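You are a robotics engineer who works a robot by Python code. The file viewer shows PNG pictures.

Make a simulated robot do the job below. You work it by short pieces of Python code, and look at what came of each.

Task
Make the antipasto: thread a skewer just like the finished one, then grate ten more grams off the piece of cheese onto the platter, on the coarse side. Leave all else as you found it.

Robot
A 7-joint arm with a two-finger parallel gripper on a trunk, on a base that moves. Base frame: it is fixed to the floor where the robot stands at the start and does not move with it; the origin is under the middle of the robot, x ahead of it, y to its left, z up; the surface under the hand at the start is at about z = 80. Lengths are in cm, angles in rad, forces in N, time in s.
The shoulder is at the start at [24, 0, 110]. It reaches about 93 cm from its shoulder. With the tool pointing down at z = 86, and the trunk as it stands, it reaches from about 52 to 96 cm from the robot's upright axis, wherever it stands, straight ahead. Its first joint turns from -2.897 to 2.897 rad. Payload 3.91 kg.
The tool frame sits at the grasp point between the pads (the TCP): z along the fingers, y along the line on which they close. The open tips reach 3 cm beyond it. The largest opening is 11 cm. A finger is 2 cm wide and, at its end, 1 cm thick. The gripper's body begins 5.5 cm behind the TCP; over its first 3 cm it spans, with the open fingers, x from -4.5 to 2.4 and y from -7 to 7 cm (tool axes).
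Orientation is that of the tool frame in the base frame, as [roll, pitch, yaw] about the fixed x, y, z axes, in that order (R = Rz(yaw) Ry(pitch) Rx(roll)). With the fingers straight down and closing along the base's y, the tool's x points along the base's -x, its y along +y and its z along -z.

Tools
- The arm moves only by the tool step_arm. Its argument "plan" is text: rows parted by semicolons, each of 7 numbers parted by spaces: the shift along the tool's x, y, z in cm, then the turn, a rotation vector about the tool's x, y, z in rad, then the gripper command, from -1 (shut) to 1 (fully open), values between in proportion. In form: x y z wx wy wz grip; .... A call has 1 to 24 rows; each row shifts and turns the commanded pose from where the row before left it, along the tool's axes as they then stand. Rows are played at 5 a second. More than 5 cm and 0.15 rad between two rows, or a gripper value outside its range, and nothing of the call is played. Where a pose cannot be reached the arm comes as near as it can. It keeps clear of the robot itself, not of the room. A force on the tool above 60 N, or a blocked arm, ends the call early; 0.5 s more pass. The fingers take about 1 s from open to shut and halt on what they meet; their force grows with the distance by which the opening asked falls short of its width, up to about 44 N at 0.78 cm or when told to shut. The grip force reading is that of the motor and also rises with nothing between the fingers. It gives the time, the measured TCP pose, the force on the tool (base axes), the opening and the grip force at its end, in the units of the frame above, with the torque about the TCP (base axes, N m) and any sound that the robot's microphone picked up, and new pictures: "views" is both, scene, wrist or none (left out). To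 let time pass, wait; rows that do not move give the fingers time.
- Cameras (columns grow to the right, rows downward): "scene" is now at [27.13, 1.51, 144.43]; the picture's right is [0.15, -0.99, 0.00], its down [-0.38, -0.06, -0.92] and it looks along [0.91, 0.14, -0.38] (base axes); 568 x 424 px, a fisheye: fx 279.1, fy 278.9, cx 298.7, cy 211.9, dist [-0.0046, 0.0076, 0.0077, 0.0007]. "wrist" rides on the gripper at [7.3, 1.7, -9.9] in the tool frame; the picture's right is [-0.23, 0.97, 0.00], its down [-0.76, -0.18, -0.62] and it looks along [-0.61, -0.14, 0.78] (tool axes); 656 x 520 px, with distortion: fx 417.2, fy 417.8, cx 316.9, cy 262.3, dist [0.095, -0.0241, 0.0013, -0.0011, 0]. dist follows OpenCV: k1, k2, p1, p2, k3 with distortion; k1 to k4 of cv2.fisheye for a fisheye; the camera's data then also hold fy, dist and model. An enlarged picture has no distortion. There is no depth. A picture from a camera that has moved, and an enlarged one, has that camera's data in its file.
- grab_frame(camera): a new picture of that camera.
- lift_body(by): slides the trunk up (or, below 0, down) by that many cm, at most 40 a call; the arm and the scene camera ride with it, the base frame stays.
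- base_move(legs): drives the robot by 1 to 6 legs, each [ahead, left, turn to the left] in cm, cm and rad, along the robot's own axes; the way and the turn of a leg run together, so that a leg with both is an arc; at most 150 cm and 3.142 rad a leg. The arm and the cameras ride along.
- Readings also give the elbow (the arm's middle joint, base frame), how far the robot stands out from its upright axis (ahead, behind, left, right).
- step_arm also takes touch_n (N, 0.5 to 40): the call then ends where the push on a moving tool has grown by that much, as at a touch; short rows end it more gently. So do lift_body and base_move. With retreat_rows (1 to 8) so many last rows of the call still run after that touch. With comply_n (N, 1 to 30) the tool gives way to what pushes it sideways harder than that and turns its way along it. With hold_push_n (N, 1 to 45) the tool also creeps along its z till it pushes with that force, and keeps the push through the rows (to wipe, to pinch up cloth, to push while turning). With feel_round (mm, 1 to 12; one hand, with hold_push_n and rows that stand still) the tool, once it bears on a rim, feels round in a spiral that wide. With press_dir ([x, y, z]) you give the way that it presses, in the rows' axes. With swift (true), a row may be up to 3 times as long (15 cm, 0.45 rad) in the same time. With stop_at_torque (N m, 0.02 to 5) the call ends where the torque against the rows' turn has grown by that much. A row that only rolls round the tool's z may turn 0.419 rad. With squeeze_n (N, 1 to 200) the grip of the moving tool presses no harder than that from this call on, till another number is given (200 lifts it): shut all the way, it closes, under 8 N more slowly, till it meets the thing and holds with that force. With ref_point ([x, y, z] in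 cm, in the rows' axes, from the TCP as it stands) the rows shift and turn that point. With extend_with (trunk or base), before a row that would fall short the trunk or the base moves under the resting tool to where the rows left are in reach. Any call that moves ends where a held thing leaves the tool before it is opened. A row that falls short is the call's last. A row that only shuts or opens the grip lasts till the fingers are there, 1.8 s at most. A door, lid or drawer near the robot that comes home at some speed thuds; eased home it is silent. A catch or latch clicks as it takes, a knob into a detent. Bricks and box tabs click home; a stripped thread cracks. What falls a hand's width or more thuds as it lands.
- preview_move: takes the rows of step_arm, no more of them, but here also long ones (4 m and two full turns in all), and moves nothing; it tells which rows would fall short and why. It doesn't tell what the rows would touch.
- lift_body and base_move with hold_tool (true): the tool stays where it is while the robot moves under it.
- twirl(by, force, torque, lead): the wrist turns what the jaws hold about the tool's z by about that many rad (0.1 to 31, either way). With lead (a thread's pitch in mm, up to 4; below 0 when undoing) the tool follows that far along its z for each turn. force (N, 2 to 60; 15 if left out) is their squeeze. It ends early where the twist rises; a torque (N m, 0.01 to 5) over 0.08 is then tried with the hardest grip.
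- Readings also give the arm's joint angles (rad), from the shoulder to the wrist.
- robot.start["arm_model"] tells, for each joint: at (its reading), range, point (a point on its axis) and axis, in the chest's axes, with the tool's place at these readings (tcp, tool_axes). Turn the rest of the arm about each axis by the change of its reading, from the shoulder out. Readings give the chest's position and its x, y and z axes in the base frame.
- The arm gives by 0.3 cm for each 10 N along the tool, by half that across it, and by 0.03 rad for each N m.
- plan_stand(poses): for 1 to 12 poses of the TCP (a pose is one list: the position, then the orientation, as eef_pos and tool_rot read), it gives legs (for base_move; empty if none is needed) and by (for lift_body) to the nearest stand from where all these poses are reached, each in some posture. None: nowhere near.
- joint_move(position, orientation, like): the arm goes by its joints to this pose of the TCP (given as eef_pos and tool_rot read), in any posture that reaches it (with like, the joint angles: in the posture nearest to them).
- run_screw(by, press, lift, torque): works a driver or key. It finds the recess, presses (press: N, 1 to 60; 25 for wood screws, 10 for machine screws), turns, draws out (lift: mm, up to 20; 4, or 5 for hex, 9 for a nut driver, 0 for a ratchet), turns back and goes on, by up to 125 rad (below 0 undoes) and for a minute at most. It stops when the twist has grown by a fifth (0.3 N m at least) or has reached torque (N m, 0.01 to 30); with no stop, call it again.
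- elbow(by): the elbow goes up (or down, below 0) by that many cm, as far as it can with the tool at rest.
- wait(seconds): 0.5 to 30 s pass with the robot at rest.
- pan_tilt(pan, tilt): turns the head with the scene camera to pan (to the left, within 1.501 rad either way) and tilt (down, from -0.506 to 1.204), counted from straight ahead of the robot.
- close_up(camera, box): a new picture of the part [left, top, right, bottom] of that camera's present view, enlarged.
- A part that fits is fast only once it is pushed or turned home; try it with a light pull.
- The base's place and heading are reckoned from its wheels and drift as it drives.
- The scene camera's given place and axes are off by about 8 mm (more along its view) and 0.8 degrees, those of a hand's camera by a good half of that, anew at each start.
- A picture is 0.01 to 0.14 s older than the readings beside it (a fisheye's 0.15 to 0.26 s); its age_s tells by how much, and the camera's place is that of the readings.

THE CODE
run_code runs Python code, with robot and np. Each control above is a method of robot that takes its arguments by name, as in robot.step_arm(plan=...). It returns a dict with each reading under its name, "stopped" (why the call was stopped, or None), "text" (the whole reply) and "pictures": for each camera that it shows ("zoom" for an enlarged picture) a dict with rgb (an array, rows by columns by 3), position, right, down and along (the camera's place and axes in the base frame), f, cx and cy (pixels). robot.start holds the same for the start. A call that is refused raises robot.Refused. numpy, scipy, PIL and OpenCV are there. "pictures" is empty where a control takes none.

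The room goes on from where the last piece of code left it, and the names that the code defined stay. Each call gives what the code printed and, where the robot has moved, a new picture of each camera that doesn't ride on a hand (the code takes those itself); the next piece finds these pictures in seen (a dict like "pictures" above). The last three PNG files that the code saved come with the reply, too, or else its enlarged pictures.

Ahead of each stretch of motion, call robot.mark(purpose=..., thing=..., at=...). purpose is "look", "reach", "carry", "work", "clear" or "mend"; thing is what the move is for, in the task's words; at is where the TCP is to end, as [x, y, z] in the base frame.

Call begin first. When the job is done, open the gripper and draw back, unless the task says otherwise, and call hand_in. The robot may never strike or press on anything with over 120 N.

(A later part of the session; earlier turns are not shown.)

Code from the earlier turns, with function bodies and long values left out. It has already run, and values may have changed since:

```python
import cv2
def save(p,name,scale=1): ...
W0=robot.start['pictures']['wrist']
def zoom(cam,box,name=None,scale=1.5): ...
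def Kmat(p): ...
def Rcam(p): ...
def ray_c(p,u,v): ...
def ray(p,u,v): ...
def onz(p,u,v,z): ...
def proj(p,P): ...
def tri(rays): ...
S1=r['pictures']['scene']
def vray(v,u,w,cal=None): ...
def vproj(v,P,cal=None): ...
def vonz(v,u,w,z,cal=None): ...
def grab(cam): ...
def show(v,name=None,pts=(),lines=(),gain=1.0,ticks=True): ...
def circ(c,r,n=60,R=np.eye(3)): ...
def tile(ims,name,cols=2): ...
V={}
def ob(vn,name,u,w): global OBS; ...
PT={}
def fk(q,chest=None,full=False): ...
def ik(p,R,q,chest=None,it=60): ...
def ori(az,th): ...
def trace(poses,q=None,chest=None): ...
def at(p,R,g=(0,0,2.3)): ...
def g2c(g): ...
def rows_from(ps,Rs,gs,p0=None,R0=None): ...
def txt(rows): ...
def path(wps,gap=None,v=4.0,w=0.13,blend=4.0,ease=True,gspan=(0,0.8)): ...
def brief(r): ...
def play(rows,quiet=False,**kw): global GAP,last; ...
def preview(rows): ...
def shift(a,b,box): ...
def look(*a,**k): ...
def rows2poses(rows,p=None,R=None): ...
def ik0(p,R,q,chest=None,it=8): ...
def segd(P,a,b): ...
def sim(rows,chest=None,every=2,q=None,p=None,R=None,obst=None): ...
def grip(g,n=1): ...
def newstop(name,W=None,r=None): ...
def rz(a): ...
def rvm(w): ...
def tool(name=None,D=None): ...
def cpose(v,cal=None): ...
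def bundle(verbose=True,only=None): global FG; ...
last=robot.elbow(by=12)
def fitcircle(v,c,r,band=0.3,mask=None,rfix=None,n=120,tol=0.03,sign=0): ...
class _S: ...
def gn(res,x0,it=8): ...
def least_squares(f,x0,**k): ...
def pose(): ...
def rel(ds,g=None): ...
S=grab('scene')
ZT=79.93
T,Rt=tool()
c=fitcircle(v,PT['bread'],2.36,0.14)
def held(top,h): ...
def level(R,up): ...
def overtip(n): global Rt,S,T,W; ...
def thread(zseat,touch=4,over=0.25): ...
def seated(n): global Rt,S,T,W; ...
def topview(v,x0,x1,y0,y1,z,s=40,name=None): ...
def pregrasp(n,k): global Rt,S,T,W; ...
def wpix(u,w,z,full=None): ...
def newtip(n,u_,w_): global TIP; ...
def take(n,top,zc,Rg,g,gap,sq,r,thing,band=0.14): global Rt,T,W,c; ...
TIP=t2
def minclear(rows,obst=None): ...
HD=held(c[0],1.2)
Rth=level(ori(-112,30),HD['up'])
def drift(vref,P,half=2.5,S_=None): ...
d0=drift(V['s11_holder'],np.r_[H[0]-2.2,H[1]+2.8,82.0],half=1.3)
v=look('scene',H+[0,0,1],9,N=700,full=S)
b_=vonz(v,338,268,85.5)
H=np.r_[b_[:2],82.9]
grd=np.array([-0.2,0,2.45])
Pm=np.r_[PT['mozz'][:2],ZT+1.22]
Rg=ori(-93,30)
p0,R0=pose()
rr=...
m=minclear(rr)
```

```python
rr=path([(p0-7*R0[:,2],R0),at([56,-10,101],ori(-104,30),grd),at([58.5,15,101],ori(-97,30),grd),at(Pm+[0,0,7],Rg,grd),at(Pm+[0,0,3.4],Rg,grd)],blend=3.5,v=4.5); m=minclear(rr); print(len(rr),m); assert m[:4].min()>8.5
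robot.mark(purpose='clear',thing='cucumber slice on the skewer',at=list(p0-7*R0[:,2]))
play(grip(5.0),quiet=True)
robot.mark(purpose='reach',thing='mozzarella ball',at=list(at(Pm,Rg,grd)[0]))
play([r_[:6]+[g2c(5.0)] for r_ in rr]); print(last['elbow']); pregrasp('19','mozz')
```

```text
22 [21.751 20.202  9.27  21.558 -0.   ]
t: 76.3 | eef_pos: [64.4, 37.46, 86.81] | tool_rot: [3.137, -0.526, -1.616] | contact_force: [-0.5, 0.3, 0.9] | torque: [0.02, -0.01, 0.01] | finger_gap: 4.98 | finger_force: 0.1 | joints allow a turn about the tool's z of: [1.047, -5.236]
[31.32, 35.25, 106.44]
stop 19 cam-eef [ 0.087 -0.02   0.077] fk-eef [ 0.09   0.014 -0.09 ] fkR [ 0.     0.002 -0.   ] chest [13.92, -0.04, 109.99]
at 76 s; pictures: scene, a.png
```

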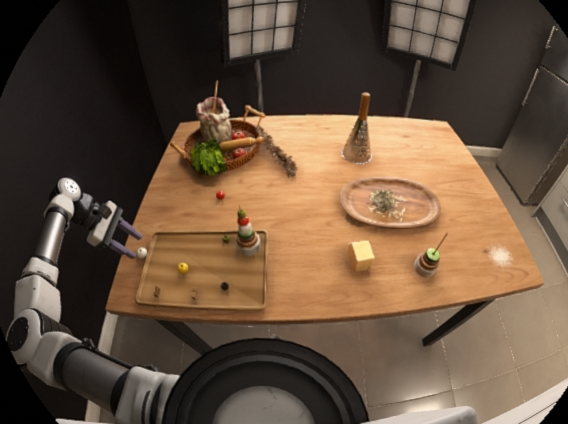

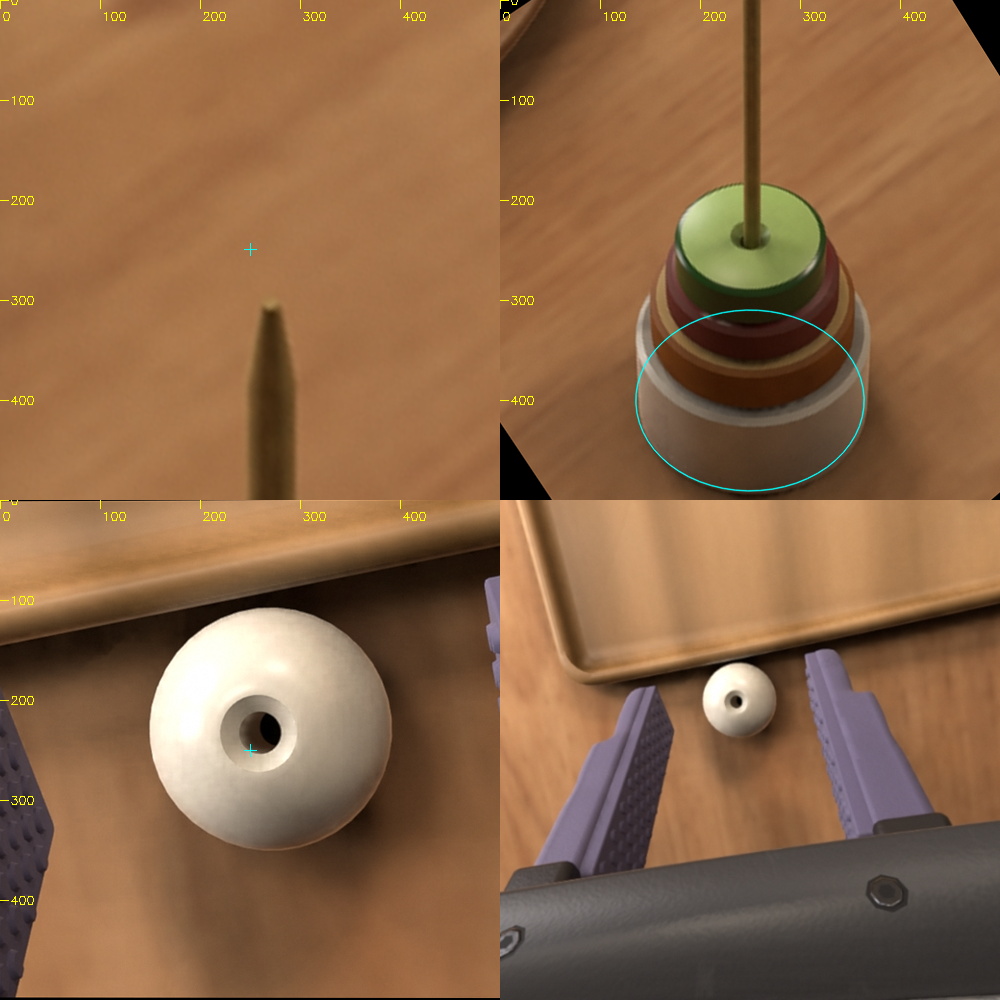

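```python
TOFF=np.zeros(3); newtip('19',271,305); H=np.r_[vonz(V['s19_holder'],252,236,86.6)[:2],82.9]; print(H)
top=vonz(V['w19_p'],258.5,233,ZT+2.45); print(top,vonz(V['w19_p'],271,228.5,ZT+1.22),'rim',vonz(V['w19_p'],250,96,81.0))
take('20',top+[0,0.05,0],ZT+1.25,Rg,grd,4.3,5,0.47,'mozzarella ball',band=0.22)
```

```text
TIP [ 54.105 -37.559  95.62 ]
[ 54.267 -37.794  82.9  ]
[64.604 36.163 82.38 ] [64.584 36.151 81.15 ] rim [64.453 34.417 81.   ]
t: 79.5 | eef_pos: [64.79, 37.24, 83.46] | tool_rot: [-3.134, -0.518, -1.63] | contact_force: [-0.1, 0.0, 0.1] | mean force: [-0.1, -0.09, -0.17] | torque: [-0.04, 0.01, 0.0] | finger_gap: 3.0 | finger_force: 5.5 | joints allow a turn about the tool's z of: [1.047, -5.236]
stop 20 cam-eef [-0.033  0.099 -0.036] fk-eef [-0.063  0.036 -0.058] fkR [ 0.001  0.001 -0.001] chest [13.92, -0.04, 109.99]
[0.132 0.02  0.041] [ 0.004 -0.007 -0.003]
(array([64.752, 36.205, 82.38 ]), np.float64(0.46128847968161824), 95, 116)
at 80 s; pictures: scene, a.png
```

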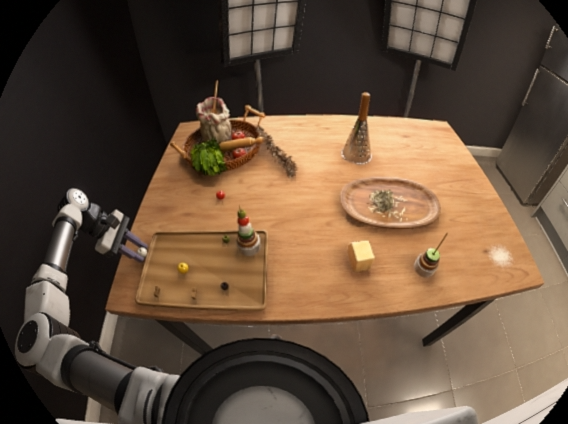

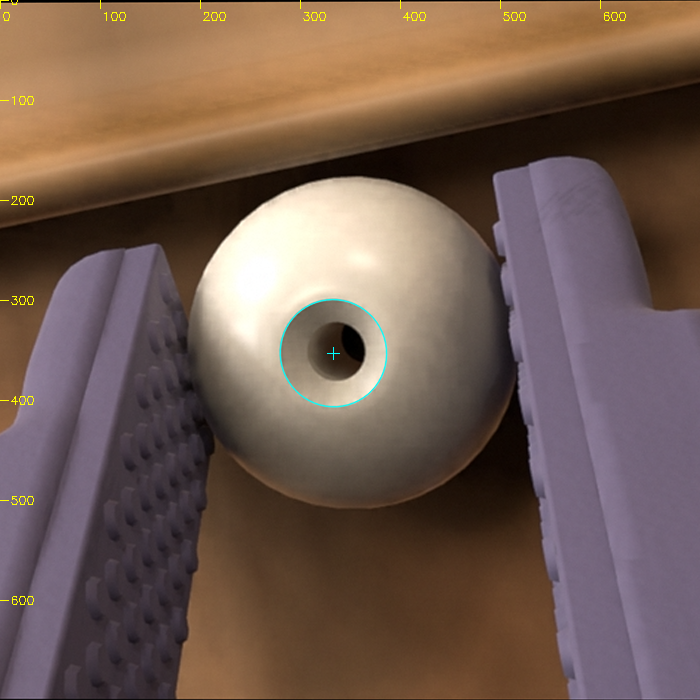

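```python
print('centre',vonz(V['w20_p'],353,342,ZT+1.22),c[0])
HD=held(c[0],2.45); Rth=level(ori(-112,30),HD['up'])
robot.mark(purpose='carry',thing='mozzarella ball onto the skewer',at=list(at(H+[0,0,3.7],Rth,HD['bot'])[0]))
p0,R0=pose()
rr=path([(p0+[0,0,6],R0),at([57,14,101],ori(-98,30),grd),at([55,-10,101],ori(-105,30),grd),at(TIP+[0,1,2.2],Rth,HD['bot']),at(TIP+[0,0,0.5],Rth,HD['bot'])],blend=2,v=4.2); m=minclear(rr); print(len(rr),m); assert m[:4].min()>8.5
play(rr); overtip('21'); dd=drift(V['s19_holder'],np.r_[H[:2],84.5])
```

```text
centre [64.726 36.188 81.15 ] [64.752 36.205 82.38 ]
23 [27.256 24.787 10.234 22.156 -0.   ]
t: 84.6 | eef_pos: [54.67, -36.72, 99.75] | tool_rot: [-3.139, -0.526, -1.951] | contact_force: [-0.5, 0.0, -0.5] | torque: [0.0, 0.01, 0.01] | finger_gap: 3.0 | finger_force: 5.6 | joints allow a turn about the tool's z of: [2.618, -3.491]
stop 21 cam-eef [-0.171 -0.044 -0.182] fk-eef [-0.055 -0.023 -0.215] fkR [0.001 0.001 0.001] chest [13.99, 0.07, 110.14]
bottom-tip [ 0.12  -0.197  0.559] [0.006 0.005 1.   ]
match 0.986 [-0.015 -0.018]
at 85 s; pictures: scene, a.png
```

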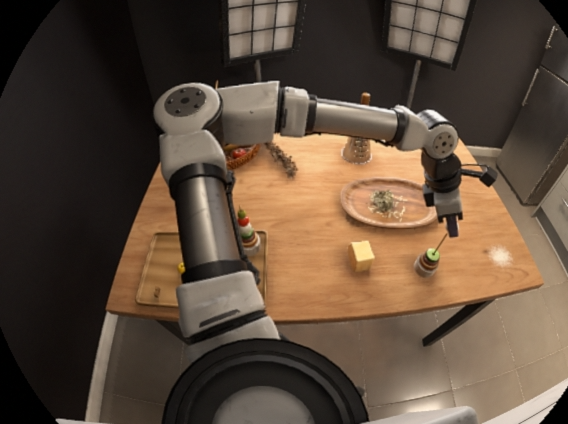

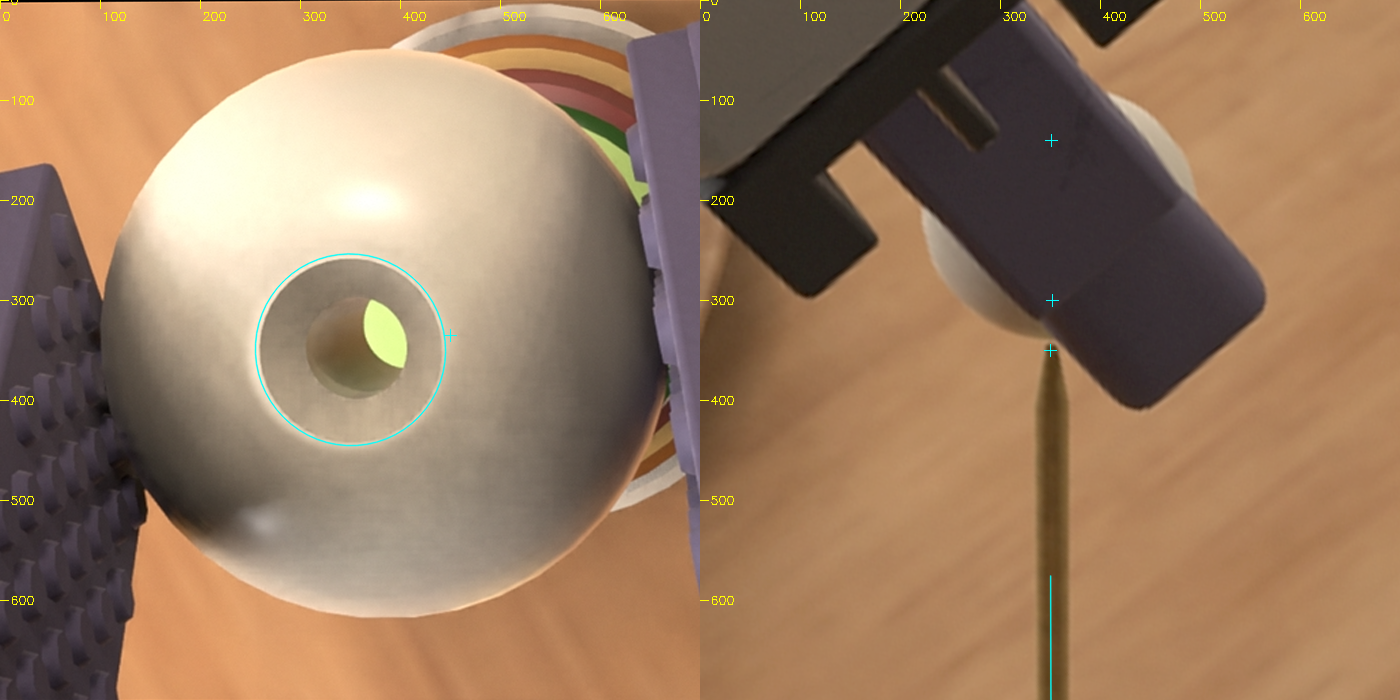

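```python
def thread(zseat,touch=4,over=0.2,keep=0.4):
    T,R=pose(); e=keep*(T+R@HD['bot']-TIP)[:2]
    zs_=[TIP[2]+0.2,TIP[2]-0.15,TIP[2]-0.55,TIP[2]-1.0]
    n=max(1,int(np.ceil((zs_[-1]-zseat-0.5)/1.0))); zs_+=list(np.linspace(zs_[-1],zseat+0.5,n+1)[1:])+[zseat+0.2,zseat,zseat-over]
    ps=[]
    for z in zs_:
        s=np.clip((TIP[2]-0.6-z)/5,0,1); ps.append(at(np.r_[TIP[:2]+(H[:2]-TIP[:2])*s+e,z],Rth,HD['bot'])[0])
    play(rows_from(ps,[Rth]*len(ps),[0]*len(ps)),touch_n=touch)
robot.mark(purpose='work',thing='mozzarella ball down the skewer',at=list(at(H+[0,0,3.7],Rth,HD['bot'])[0]))
thread(86.6,touch=3.5,over=0.12); seated('22')
```

```text
t: 89.3 | eef_pos: [54.64, -36.85, 90.14] | tool_rot: [-3.133, -0.515, -1.957] | contact_force: [0.6, 0.4, 0.4] | torque: [-0.03, 0.01, 0.01] | finger_gap: 3.0 | finger_force: 5.1 | joints allow a turn about the tool's z of: [2.618, -3.665]
stop 22 cam-eef [0.127 0.044 0.082] fk-eef [ 0.035  0.093 -0.124] fkR [ 0.002 -0.    -0.001] chest [14.0, 0.07, 110.14]
bottom [ 54.325 -37.83   86.646] [-0.003 -0.002  1.   ] elbow [58.62, 7.56, 117.6]
at 89 s; pictures: scene, a.png
```

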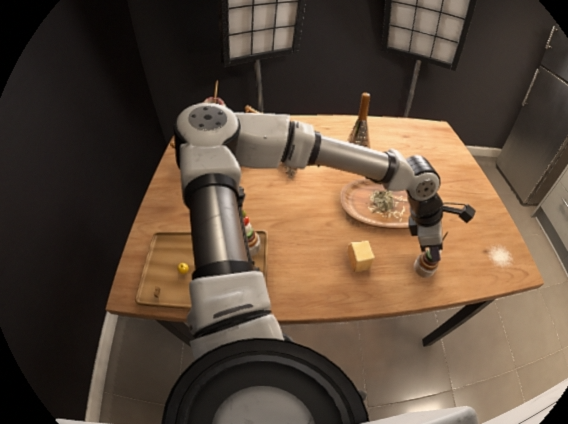

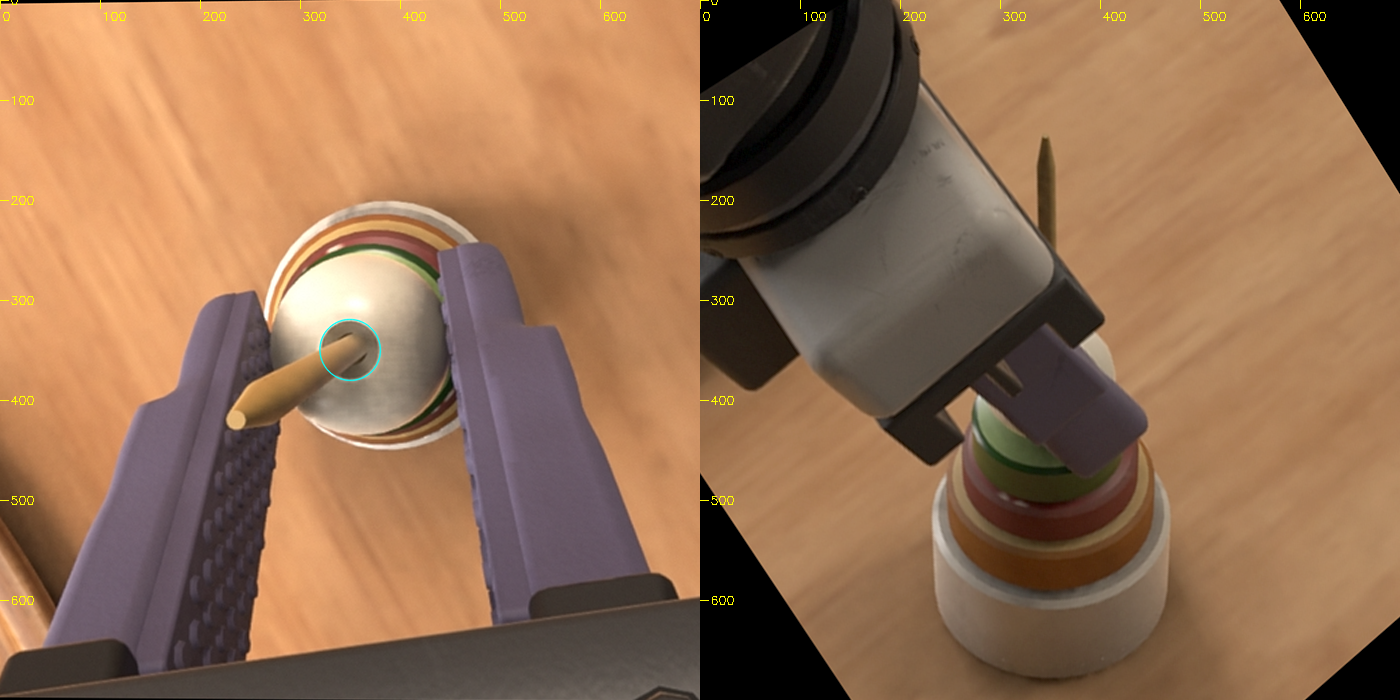

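```python
print('lettuce edge',[onz(W0,352,349,z).round(1) for z in(83,86,89)],[onz(S1,210,176,z).round(1) for z in(83,86,89)])
Pt=np.r_[PT['tomato'][:2],ZT+1.2]; Rg=ori(-45,30); p0,R0=pose()
rr=path([(p0-6*R0[:,2],R0),at([77,-3,94],ori(-70,30),grd),at(Pt+[-0.5,-1,7],Rg,grd),at(Pt+[0,0,3.4],Rg,grd)],blend=3,v=4.5); m=minclear(rr); print(len(rr),m); assert m[:4].min()>10
robot.mark(purpose='clear',thing='mozzarella ball on the skewer',at=list(p0-6*R0[:,2]))
play(grip(4.6),quiet=True)
robot.mark(purpose='reach',thing='red cherry tomato',at=list(at(Pt,Rg,grd)[0]))
play([r_[:6]+[g2c(4.6)] for r_ in rr]); print(last['elbow']); pregrasp('23','tomato')
```

```text
lettuce edge [array([92.2, 17.1, 83. ]), array([88.6, 17.6, 86. ]), array([85., 18., 89.])] [array([93.7, 21. , 83. ]), array([90.1, 19.8, 86. ]), array([86.5, 18.7, 89. ])]
17 [22.267 17.53  12.468 17.746 -0.   ]
t: 93.8 | eef_pos: [83.84, 15.97, 86.6] | tool_rot: [-3.138, -0.52, -0.797] | contact_force: [0.5, 0.9, 0.4] | torque: [-0.01, -0.03, -0.01] | finger_gap: 4.64 | finger_force: 0.0 | joints allow a turn about the tool's z of: [2.443, -4.189]
[42.22, 31.17, 112.94]
stop 23 cam-eef [0.036 0.125 0.046] fk-eef [-0.007  0.03  -0.053] fkR [-0.001 -0.     0.001] chest [14.0, 0.07, 110.16]
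at 94 s; pictures: scene, a.png
```

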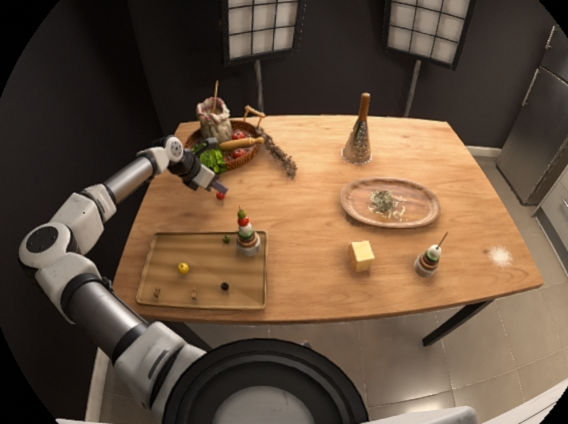

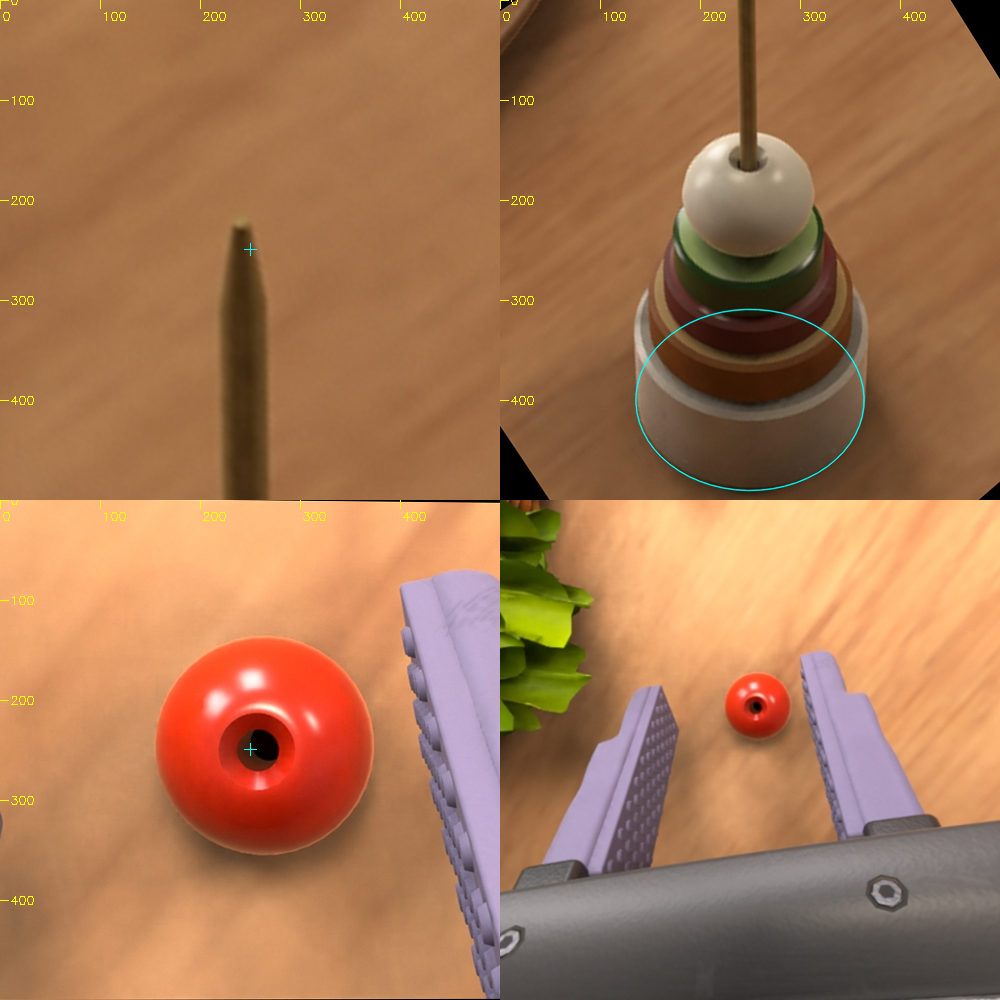

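```python
newtip('23',241,224); H=np.r_[vonz(V['s23_holder'],248.5,158,89.05)[:2],82.9]; print(H)
top=vonz(V['w23_p'],257,750-500,ZT+2.35); print(top,vonz(V['w23_p'],265,245,ZT+1.18))
take('24',top,ZT+1.2,Rg,grd,4.0,5,0.47,'red cherry tomato',band=0.22)
```

```text
TIP [ 54.345 -37.744  95.62 ]
[ 54.35  -37.859  82.9  ]
[84.143 15.054 82.28 ] [84.132 15.046 81.11 ]
t: 96.5 | eef_pos: [83.35, 15.47, 83.46] | tool_rot: [3.134, -0.525, -0.774] | contact_force: [-0.3, -0.5, 0.1] | mean force: [0.04, -0.3, 0.27] | torque: [-0.02, -0.01, 0.01] | finger_gap: 2.56 | finger_force: 6.1 | joints allow a turn about the tool's z of: [2.443, -4.363]
stop 24 cam-eef [ 0.108  0.052 -0.085] fk-eef [ 0.08   0.021 -0.172] fkR [-0.     0.001  0.001] chest [14.0, 0.07, 110.16]
[-0.012 -0.316  0.082] [-0.005  0.002  0.008]
(array([83.989, 14.871, 82.28 ]), np.float64(0.4748850398869756), 68, 106)
at 97 s; pictures: scene, a.png
```

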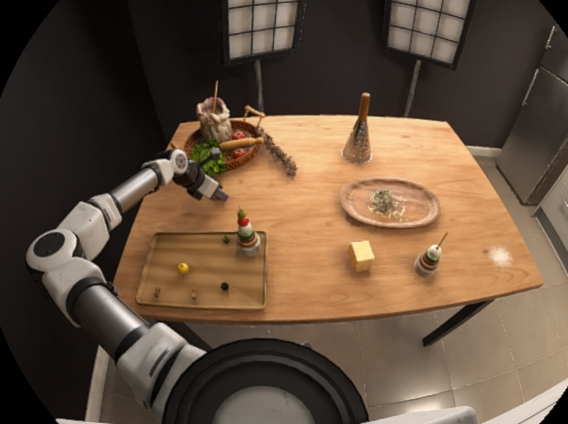

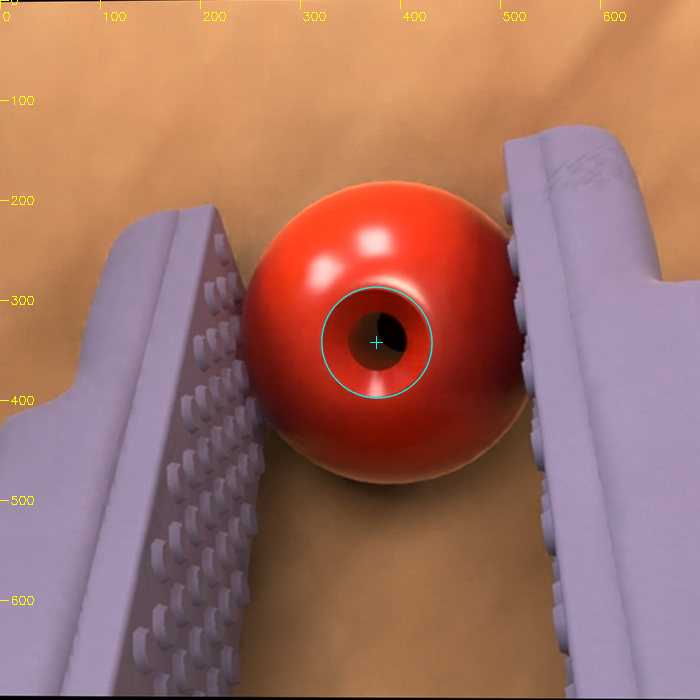

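```python
cen=vonz(V['w24_p'],392,332,ZT+1.18); top=vonz(V['w24_p'],375,343,ZT+2.35); print(cen,top,Rt.T@(cen-T)); assert np.linalg.norm((cen-top)[:2])<0.08
HD=held(top,2.35); Rth=level(ori(-112,30),HD['up'])
robot.mark(purpose='carry',thing='red cherry tomato onto the skewer',at=list(at(H+[0,0,6.1],Rth,HD['bot'])[0]))
p0,R0=pose()
rr=path([(p0+[0,0,6],R0),at([75,-6,96.5],ori(-75,30),grd),at(TIP+[0.6,0.9,2.2],Rth,HD['bot']),at(TIP+[0,0,0.5],Rth,HD['bot'])],blend=2,v=4.2); m=minclear(rr); print(len(rr),m); assert m[:4].min()>10
play(rr); overtip('25'); dd=drift(V['s23_holder'],np.r_[H[:2],85.5])
```

```text
[83.991 14.858 81.11 ] [83.993 14.882 82.28 ] [-0.41   0.012  2.446]
19 [26.208 18.953 12.314 17.611 -0.   ]
t: 100.8 | eef_pos: [54.37, -36.9, 99.57] | tool_rot: [3.139, -0.522, -1.959] | contact_force: [-0.1, -0.5, -0.1] | torque: [-0.01, 0.02, 0.03] | finger_gap: 2.56 | finger_force: 5.4 | joints allow a turn about the tool's z of: [2.618, -3.491]
stop 25 cam-eef [-0.008 -0.118 -0.022] fk-eef [ 0.036 -0.005 -0.105] fkR [ 0.002 -0.001  0.002] chest [13.99, 0.08, 110.12]
bottom-tip [-0.288  0.02   0.438] [-0.005 -0.002  1.   ]
match 0.973 [ 0.012 -0.003]
at 101 s; pictures: scene, a.png
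```

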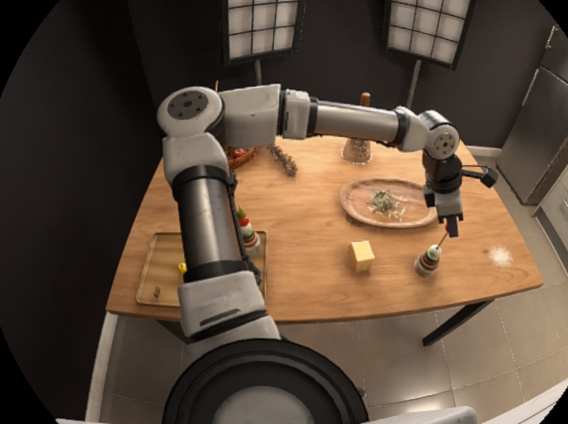

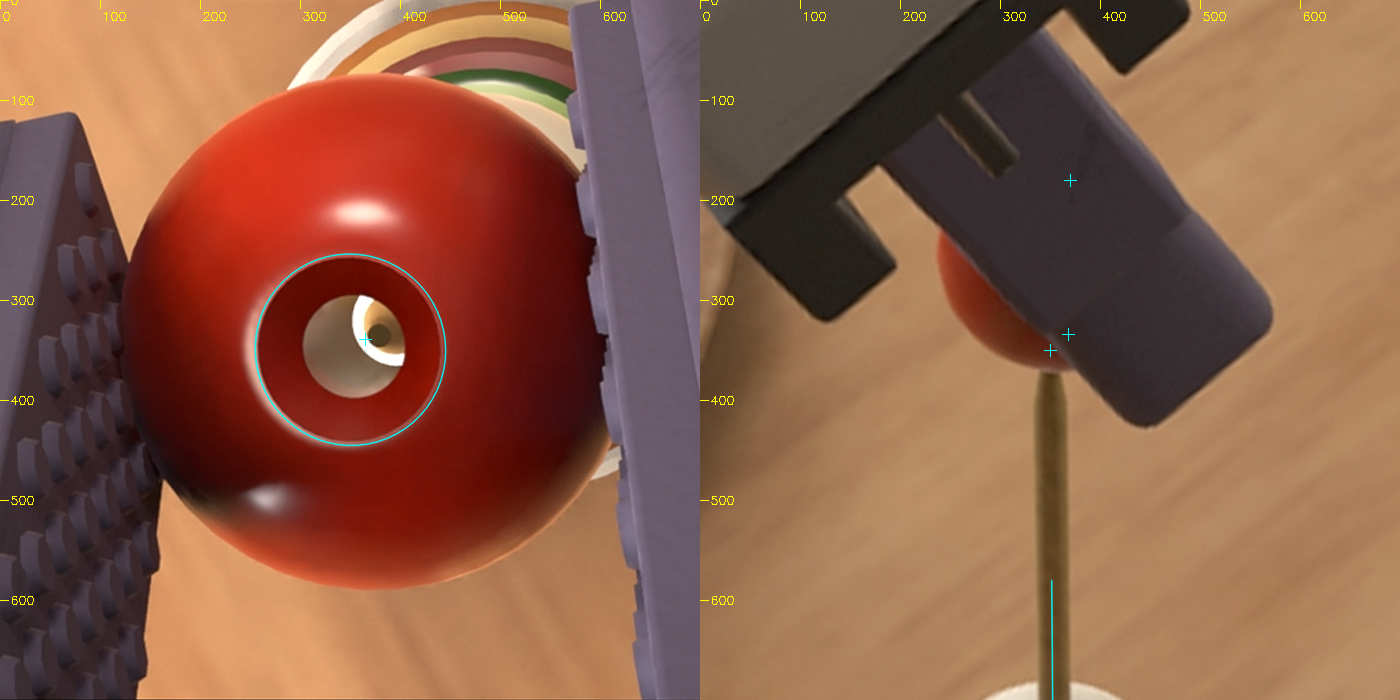

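```python
t2=vonz(V['w25_tip'],379,335,95.62); print(t2-TIP); H=H+0.7*(t2-TIP); TIP=t2
robot.mark(purpose='work',thing='red cherry tomato down the skewer',at=list(at(H+[0,0,6.1],Rth,HD['bot'])[0]))
thread(89.0,touch=3.5,over=0.12); seated('26')
```

```text
[-0.087  0.025  0.   ]
STOPPED stopped in row 13: the force on the tool changed by as much as was asked; the commanded pose now lies on the row's line, as far along as the tool got
t: 104.8 | eef_pos: [54.53, -36.89, 92.59] | tool_rot: [3.136, -0.531, -1.945] | contact_force: [0.6, -0.1, 0.9] | torque: [-0.02, 0.04, -0.01] | finger_gap: 2.56 | finger_force: 5.4 | joints allow a turn about the tool's z of: [2.618, -3.665] | stopped in row 13: the force on the tool changed by as much as was asked; the commanded pose now lies on the row's line, as far along as the tool got
stop 26 cam-eef [ 0.058  0.1   -0.132] fk-eef [ 0.076  0.056 -0.072] fkR [ 0.001  0.001 -0.001] chest [13.99, 0.07, 110.11]
bottom [ 54.223 -37.671  89.049] [0.002 0.006 1.   ] elbow [58.43, 8.02, 117.51]
at 105 s; pictures: scene, a.png
```

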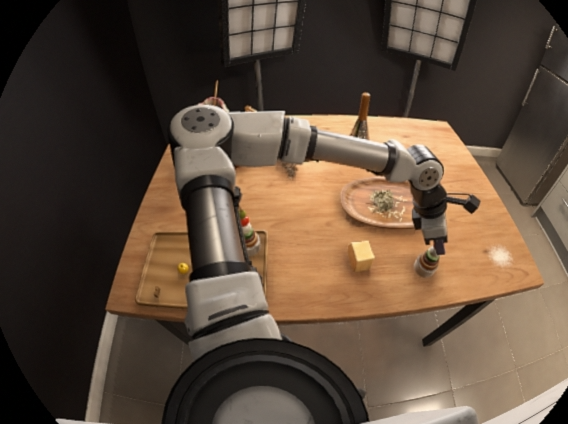

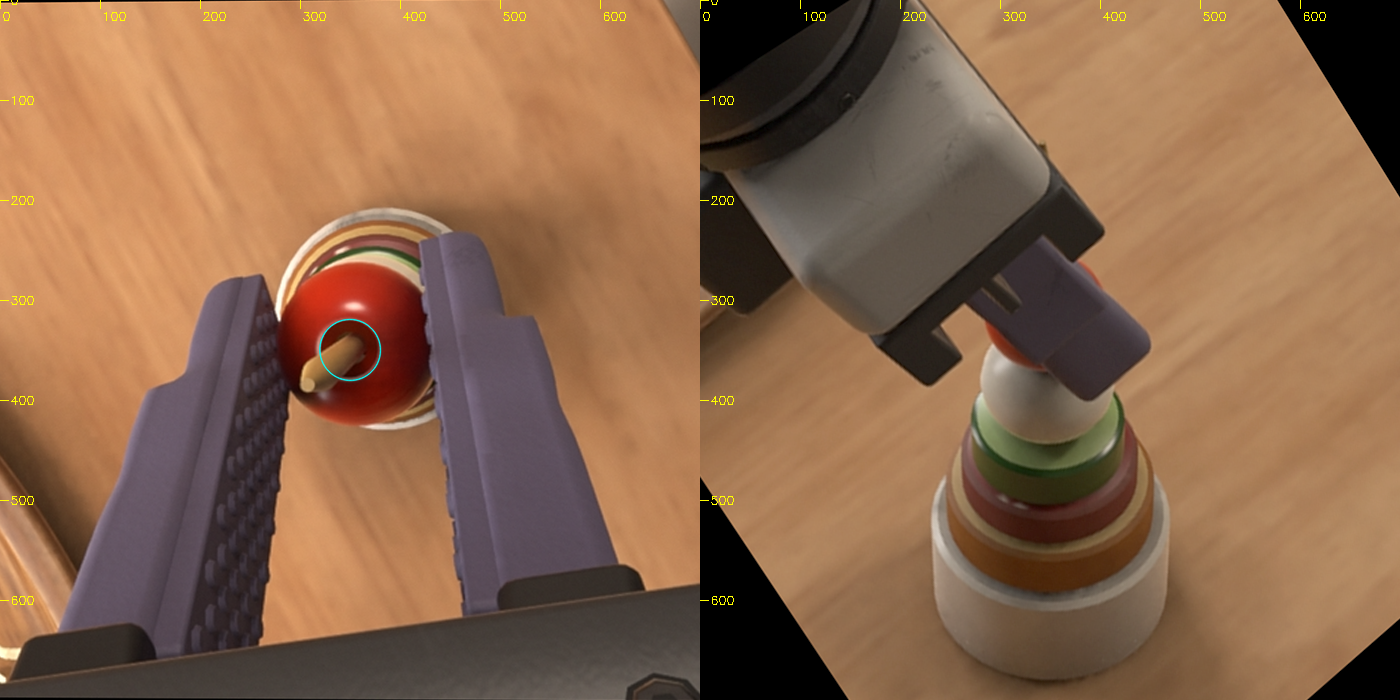

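```python
Po=np.r_[PT['olive'][:2],81.6]; Rg=ori(-65,30); p0,R0=pose()
rr=path([(p0-5*R0[:,2],R0),at([68,3,102],ori(-72,30),grd),at([68,14,99],Rg,grd),at(Po+[0,0,3.4],Rg,grd)],blend=3,v=4.5); m=minclear(rr); print(len(rr),m)
for p,R in rows2poses(rr)[8:]: print((p+R@grd).round(1),end=' ')
assert m[:2].min()>10 and m[2]>6.5 and m[3]>4.5
robot.mark(purpose='clear',thing='red cherry tomato on the skewer',at=list(p0-5*R0[:,2]))
play(grip(4.0),quiet=True)
robot.mark(purpose='reach',thing='green olive',at=list(at(Po,Rg,grd)[0]))
play([r_[:6]+[g2c(4.0 if i<6 else 3.4)] for i,r_ in enumerate(rr)]); print(last['elbow']); pregrasp('27','olive')
```

```text
18 [22.284 18.323  6.994  6.275 -0.   ]
[ 65.1  -5.6 100.4] [ 66.5  -1.5 101.1] [ 67.7   2.6 101.7] [ 68.    6.9 100.9] [68.  11.  99.8] [67.9 13.6 96.8] [67.7 13.1 92.5] [67.6 12.5 88.2] [67.5 12.2 85.9] [67.4 12.1 85. ] t: 109.6 | eef_pos: [67.12, 13.01, 87.42] | tool_rot: [-3.139, -0.519, -1.14] | contact_force: [0.6, -0.3, 0.6] | torque: [0.0, 0.0, 0.0] | finger_gap: 3.45 | finger_force: 0.0 | joints allow a turn about the tool's z of: [2.269, -2.793]
[29.8, 35.93, 110.46]
stop 27 cam-eef [-0.023 -0.11   0.107] fk-eef [ 0.019 -0.208  0.019] fkR [-0.001 -0.    -0.002] chest [14.01, 0.07, 110.11]
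at 110 s; pictures: scene, a.png
```

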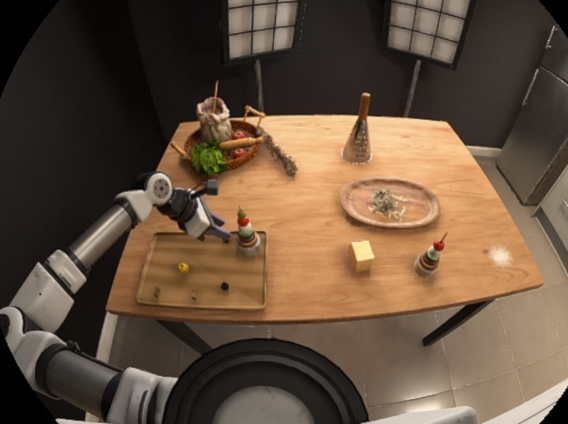

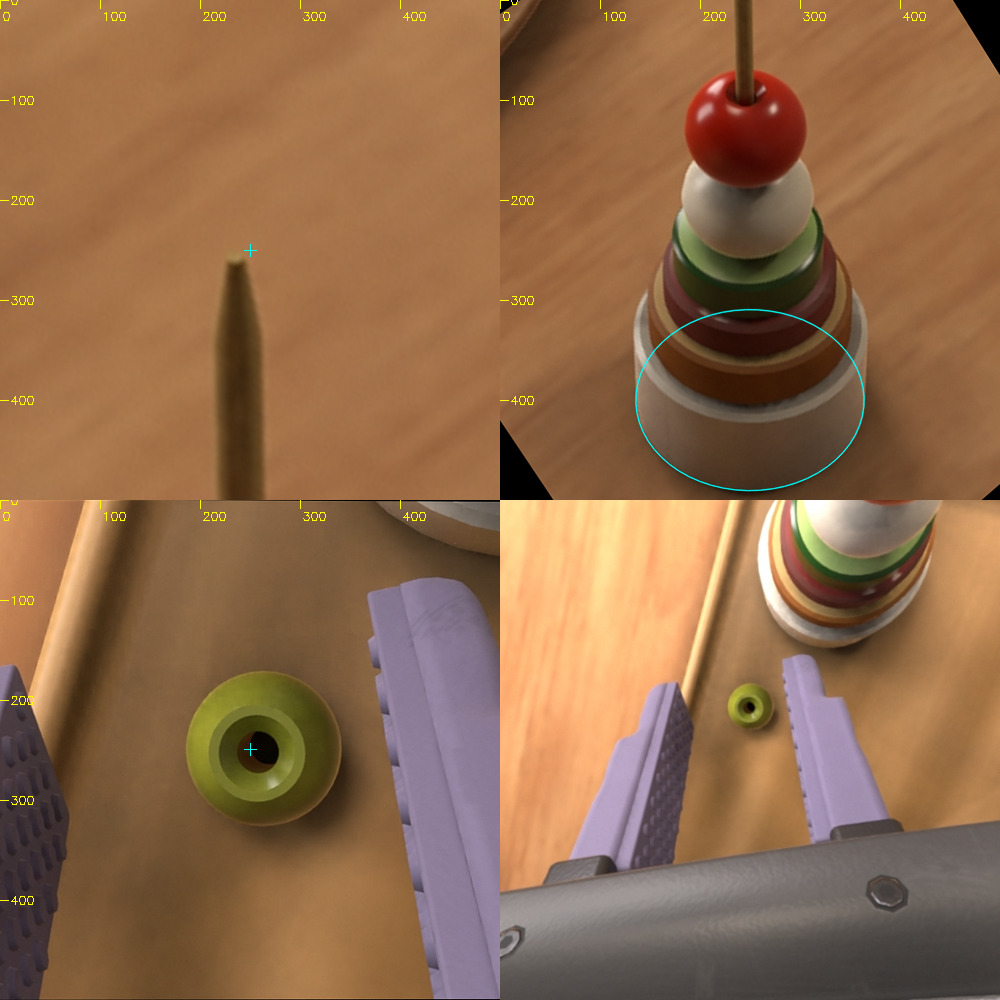

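```python
newtip('27',236,258); H=np.r_[vonz(V['s27_holder'],245.5,92,91.35)[:2],82.9]; print(H)
top=vonz(V['w27_p'],257,253,82.62); print(top,vonz(V['w27_p'],263.5,248.5,81.57),tri([vray(V['w27_p'],257,253),vray(V['s0_olive'],202,171.5),vray(V['w0_olive'],197.5,177)]),T+Rt@grd)
take('28',top,81.7,Rt,grd,2.9,5,0.56,'green olive',band=0.2)
```

```text
TIP [ 54.279 -37.575  95.62 ]
[ 54.372 -37.8    82.9  ]
[67.343 12.087 82.62 ] [67.355 12.092 81.57 ] (array([67.373, 12.077, 82.682]), [0.034534648224118454, 0.027968675178586557, 0.037942227939827766]) [67.553 12.029 85.229]
t: 112.8 | eef_pos: [67.06, 13.0, 84.02] | tool_rot: [-3.139, -0.519, -1.14] | contact_force: [0.3, 0.3, 0.3] | mean force: [0.16, -0.11, 0.19] | torque: [0.0, -0.03, 0.03] | finger_gap: 1.87 | finger_force: 5.5 | joints allow a turn about the tool's z of: [2.269, -4.538]
stop 28 cam-eef [-0.209  0.157  0.049] fk-eef [-0.036  0.072 -0.073] fkR [0.001 0.001 0.   ] chest [14.0, 0.07, 110.11]
[0.089 0.022 0.109] [ 0.001 -0.    -0.   ]
(array([67.421, 12.133, 82.62 ]), np.float64(0.525379416914958), 77, 115)
at 113 s; pictures: scene, a.png
```

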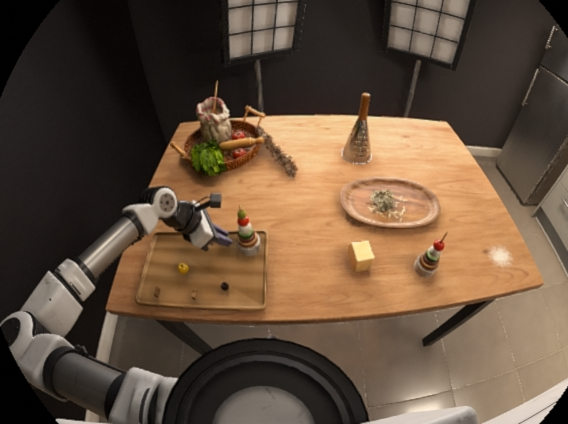

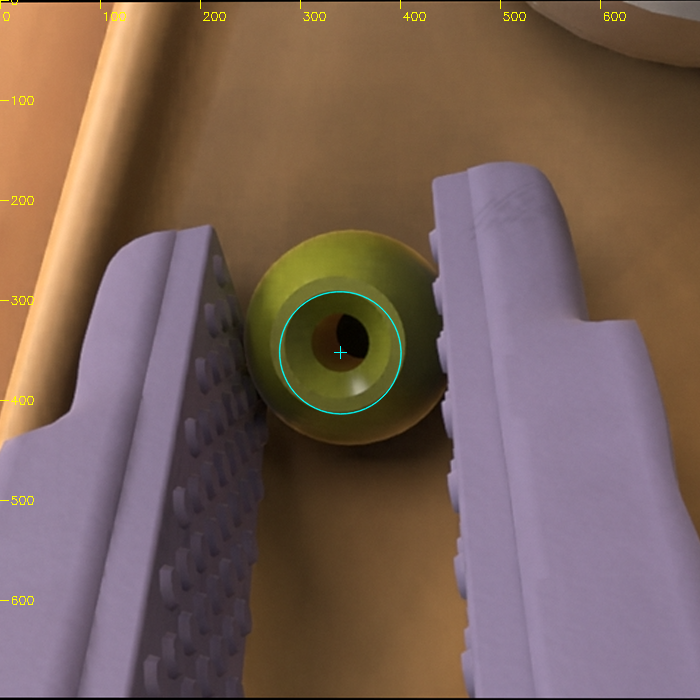

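```python
cen=vonz(V['w28_p'],353,337,81.57); top=vonz(V['w28_p'],338,344.5,82.64); print(cen,top,Rt.T@(cen-T)); assert np.linalg.norm((cen-top)[:2])<0.08
HD=held(top,2.15); Rth=level(ori(-112,30),HD['up'])
robot.mark(purpose='carry',thing='green olive onto the skewer',at=list(at(H+[0,0,8.5],Rth,HD['bot'])[0]))
p0,R0=pose()
rr=path([at([68,14,99],R0,grd),at([68,3,102],ori(-72,30),grd),at(TIP+[0.4,1,2.2],Rth,HD['bot']),at(TIP+[0,0,0.5],Rth,HD['bot'])],blend=2.2,v=4.2); m=minclear(rr); print(len(rr),m); assert m[:2].min()>10 and m[2]>6.5 and m[3]>4.5
play(rr); overtip('29'); dd=drift(V['s27_holder'],np.r_[H[:2],86.5])
```

```text
[67.449 12.063 81.57 ] [67.447 12.067 82.64 ] [-0.276  0.005  2.682]
19 [25.554 17.944  7.192  5.744 -0.   ]
t: 117.0 | eef_pos: [54.94, -36.61, 99.59] | tool_rot: [3.14, -0.519, -1.947] | contact_force: [-0.1, -0.3, -0.3] | torque: [0.01, 0.03, -0.02] | finger_gap: 1.87 | finger_force: 5.5 | joints allow a turn about the tool's z of: [2.618, -3.491]
stop 29 cam-eef [-0.017  0.084  0.041] fk-eef [-0.05   0.068 -0.186] fkR [0.003 0.002 0.   ] chest [14.06, 0.11, 110.1]
bottom-tip [ 0.243 -0.013  0.438] [ 0.004 -0.001  1.   ]
match 0.980 [ 0.02  -0.005]
at 117 s; pictures: scene, a.png
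```

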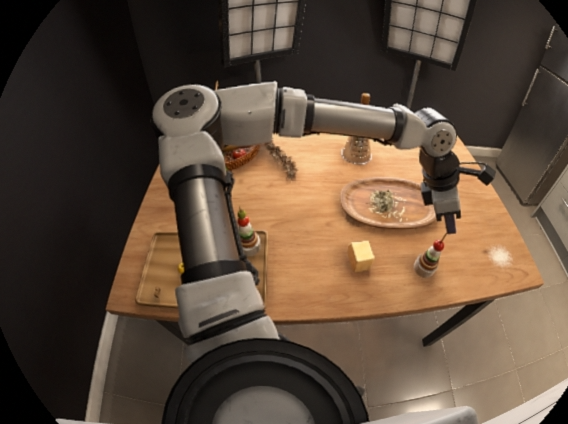

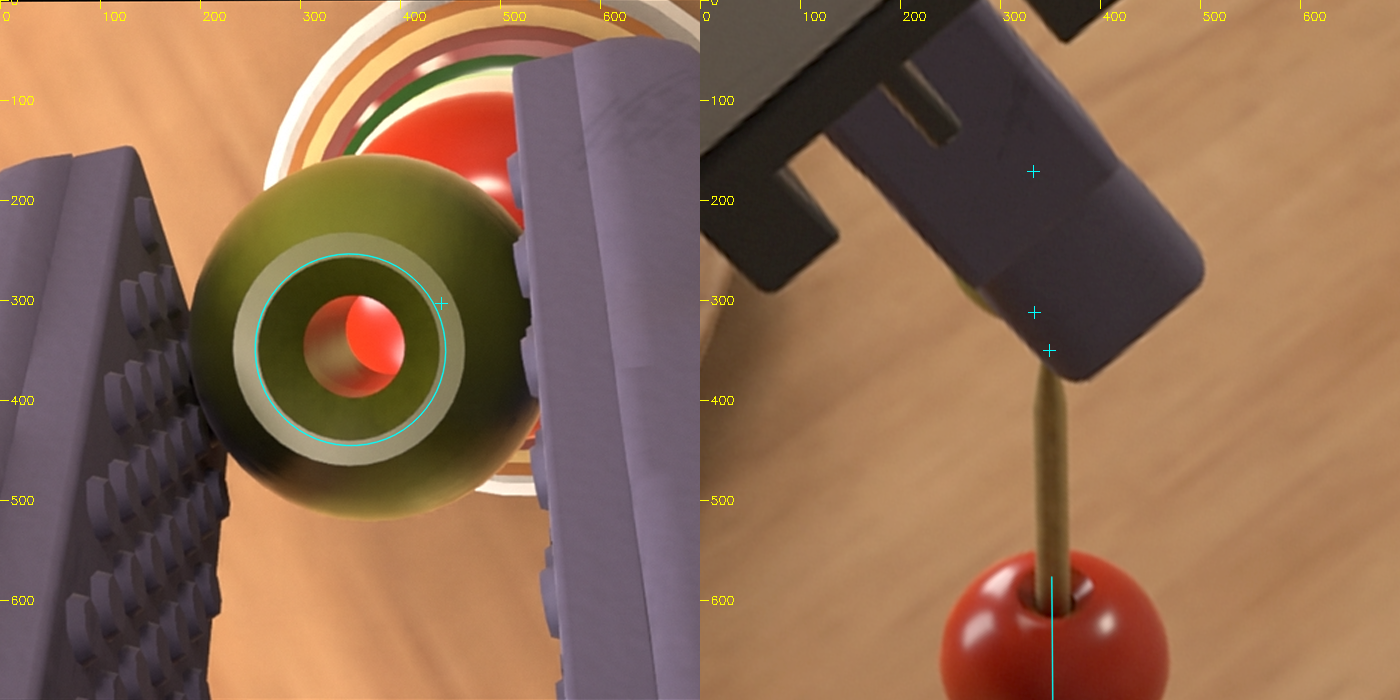

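```python
robot.mark(purpose='work',thing='green olive down the skewer',at=list(at(H+[0,0,8.5],Rth,HD['bot'])[0]))
thread(91.38,touch=3.5,over=0.1,keep=0.3); seated('30')
V['s30_gr']=look('scene',[101,-30.3,90.5],26,N=1000,full=S); show(V['s30_gr'],'b.png',gain=1.2)
```

```text
t: 119.8 | eef_pos: [54.82, -36.85, 94.88] | tool_rot: [-3.137, -0.518, -1.96] | contact_force: [-0.8, -0.1, -0.4] | torque: [-0.03, 0.01, 0.0] | finger_gap: 1.87 | finger_force: 5.2 | joints allow a turn about the tool's z of: [2.618, -3.665]
stop 30 cam-eef [-0.261  0.127  0.064] fk-eef [-0.077  0.147 -0.148] fkR [ 0.002 -0.001 -0.   ] chest [14.05, 0.11, 110.1]
bottom [ 54.335 -37.815  91.354] [-0.002  0.     1.   ] elbow [58.05, 8.26, 119.03]
at 120 s; pictures: scene, a.png, b.png
```

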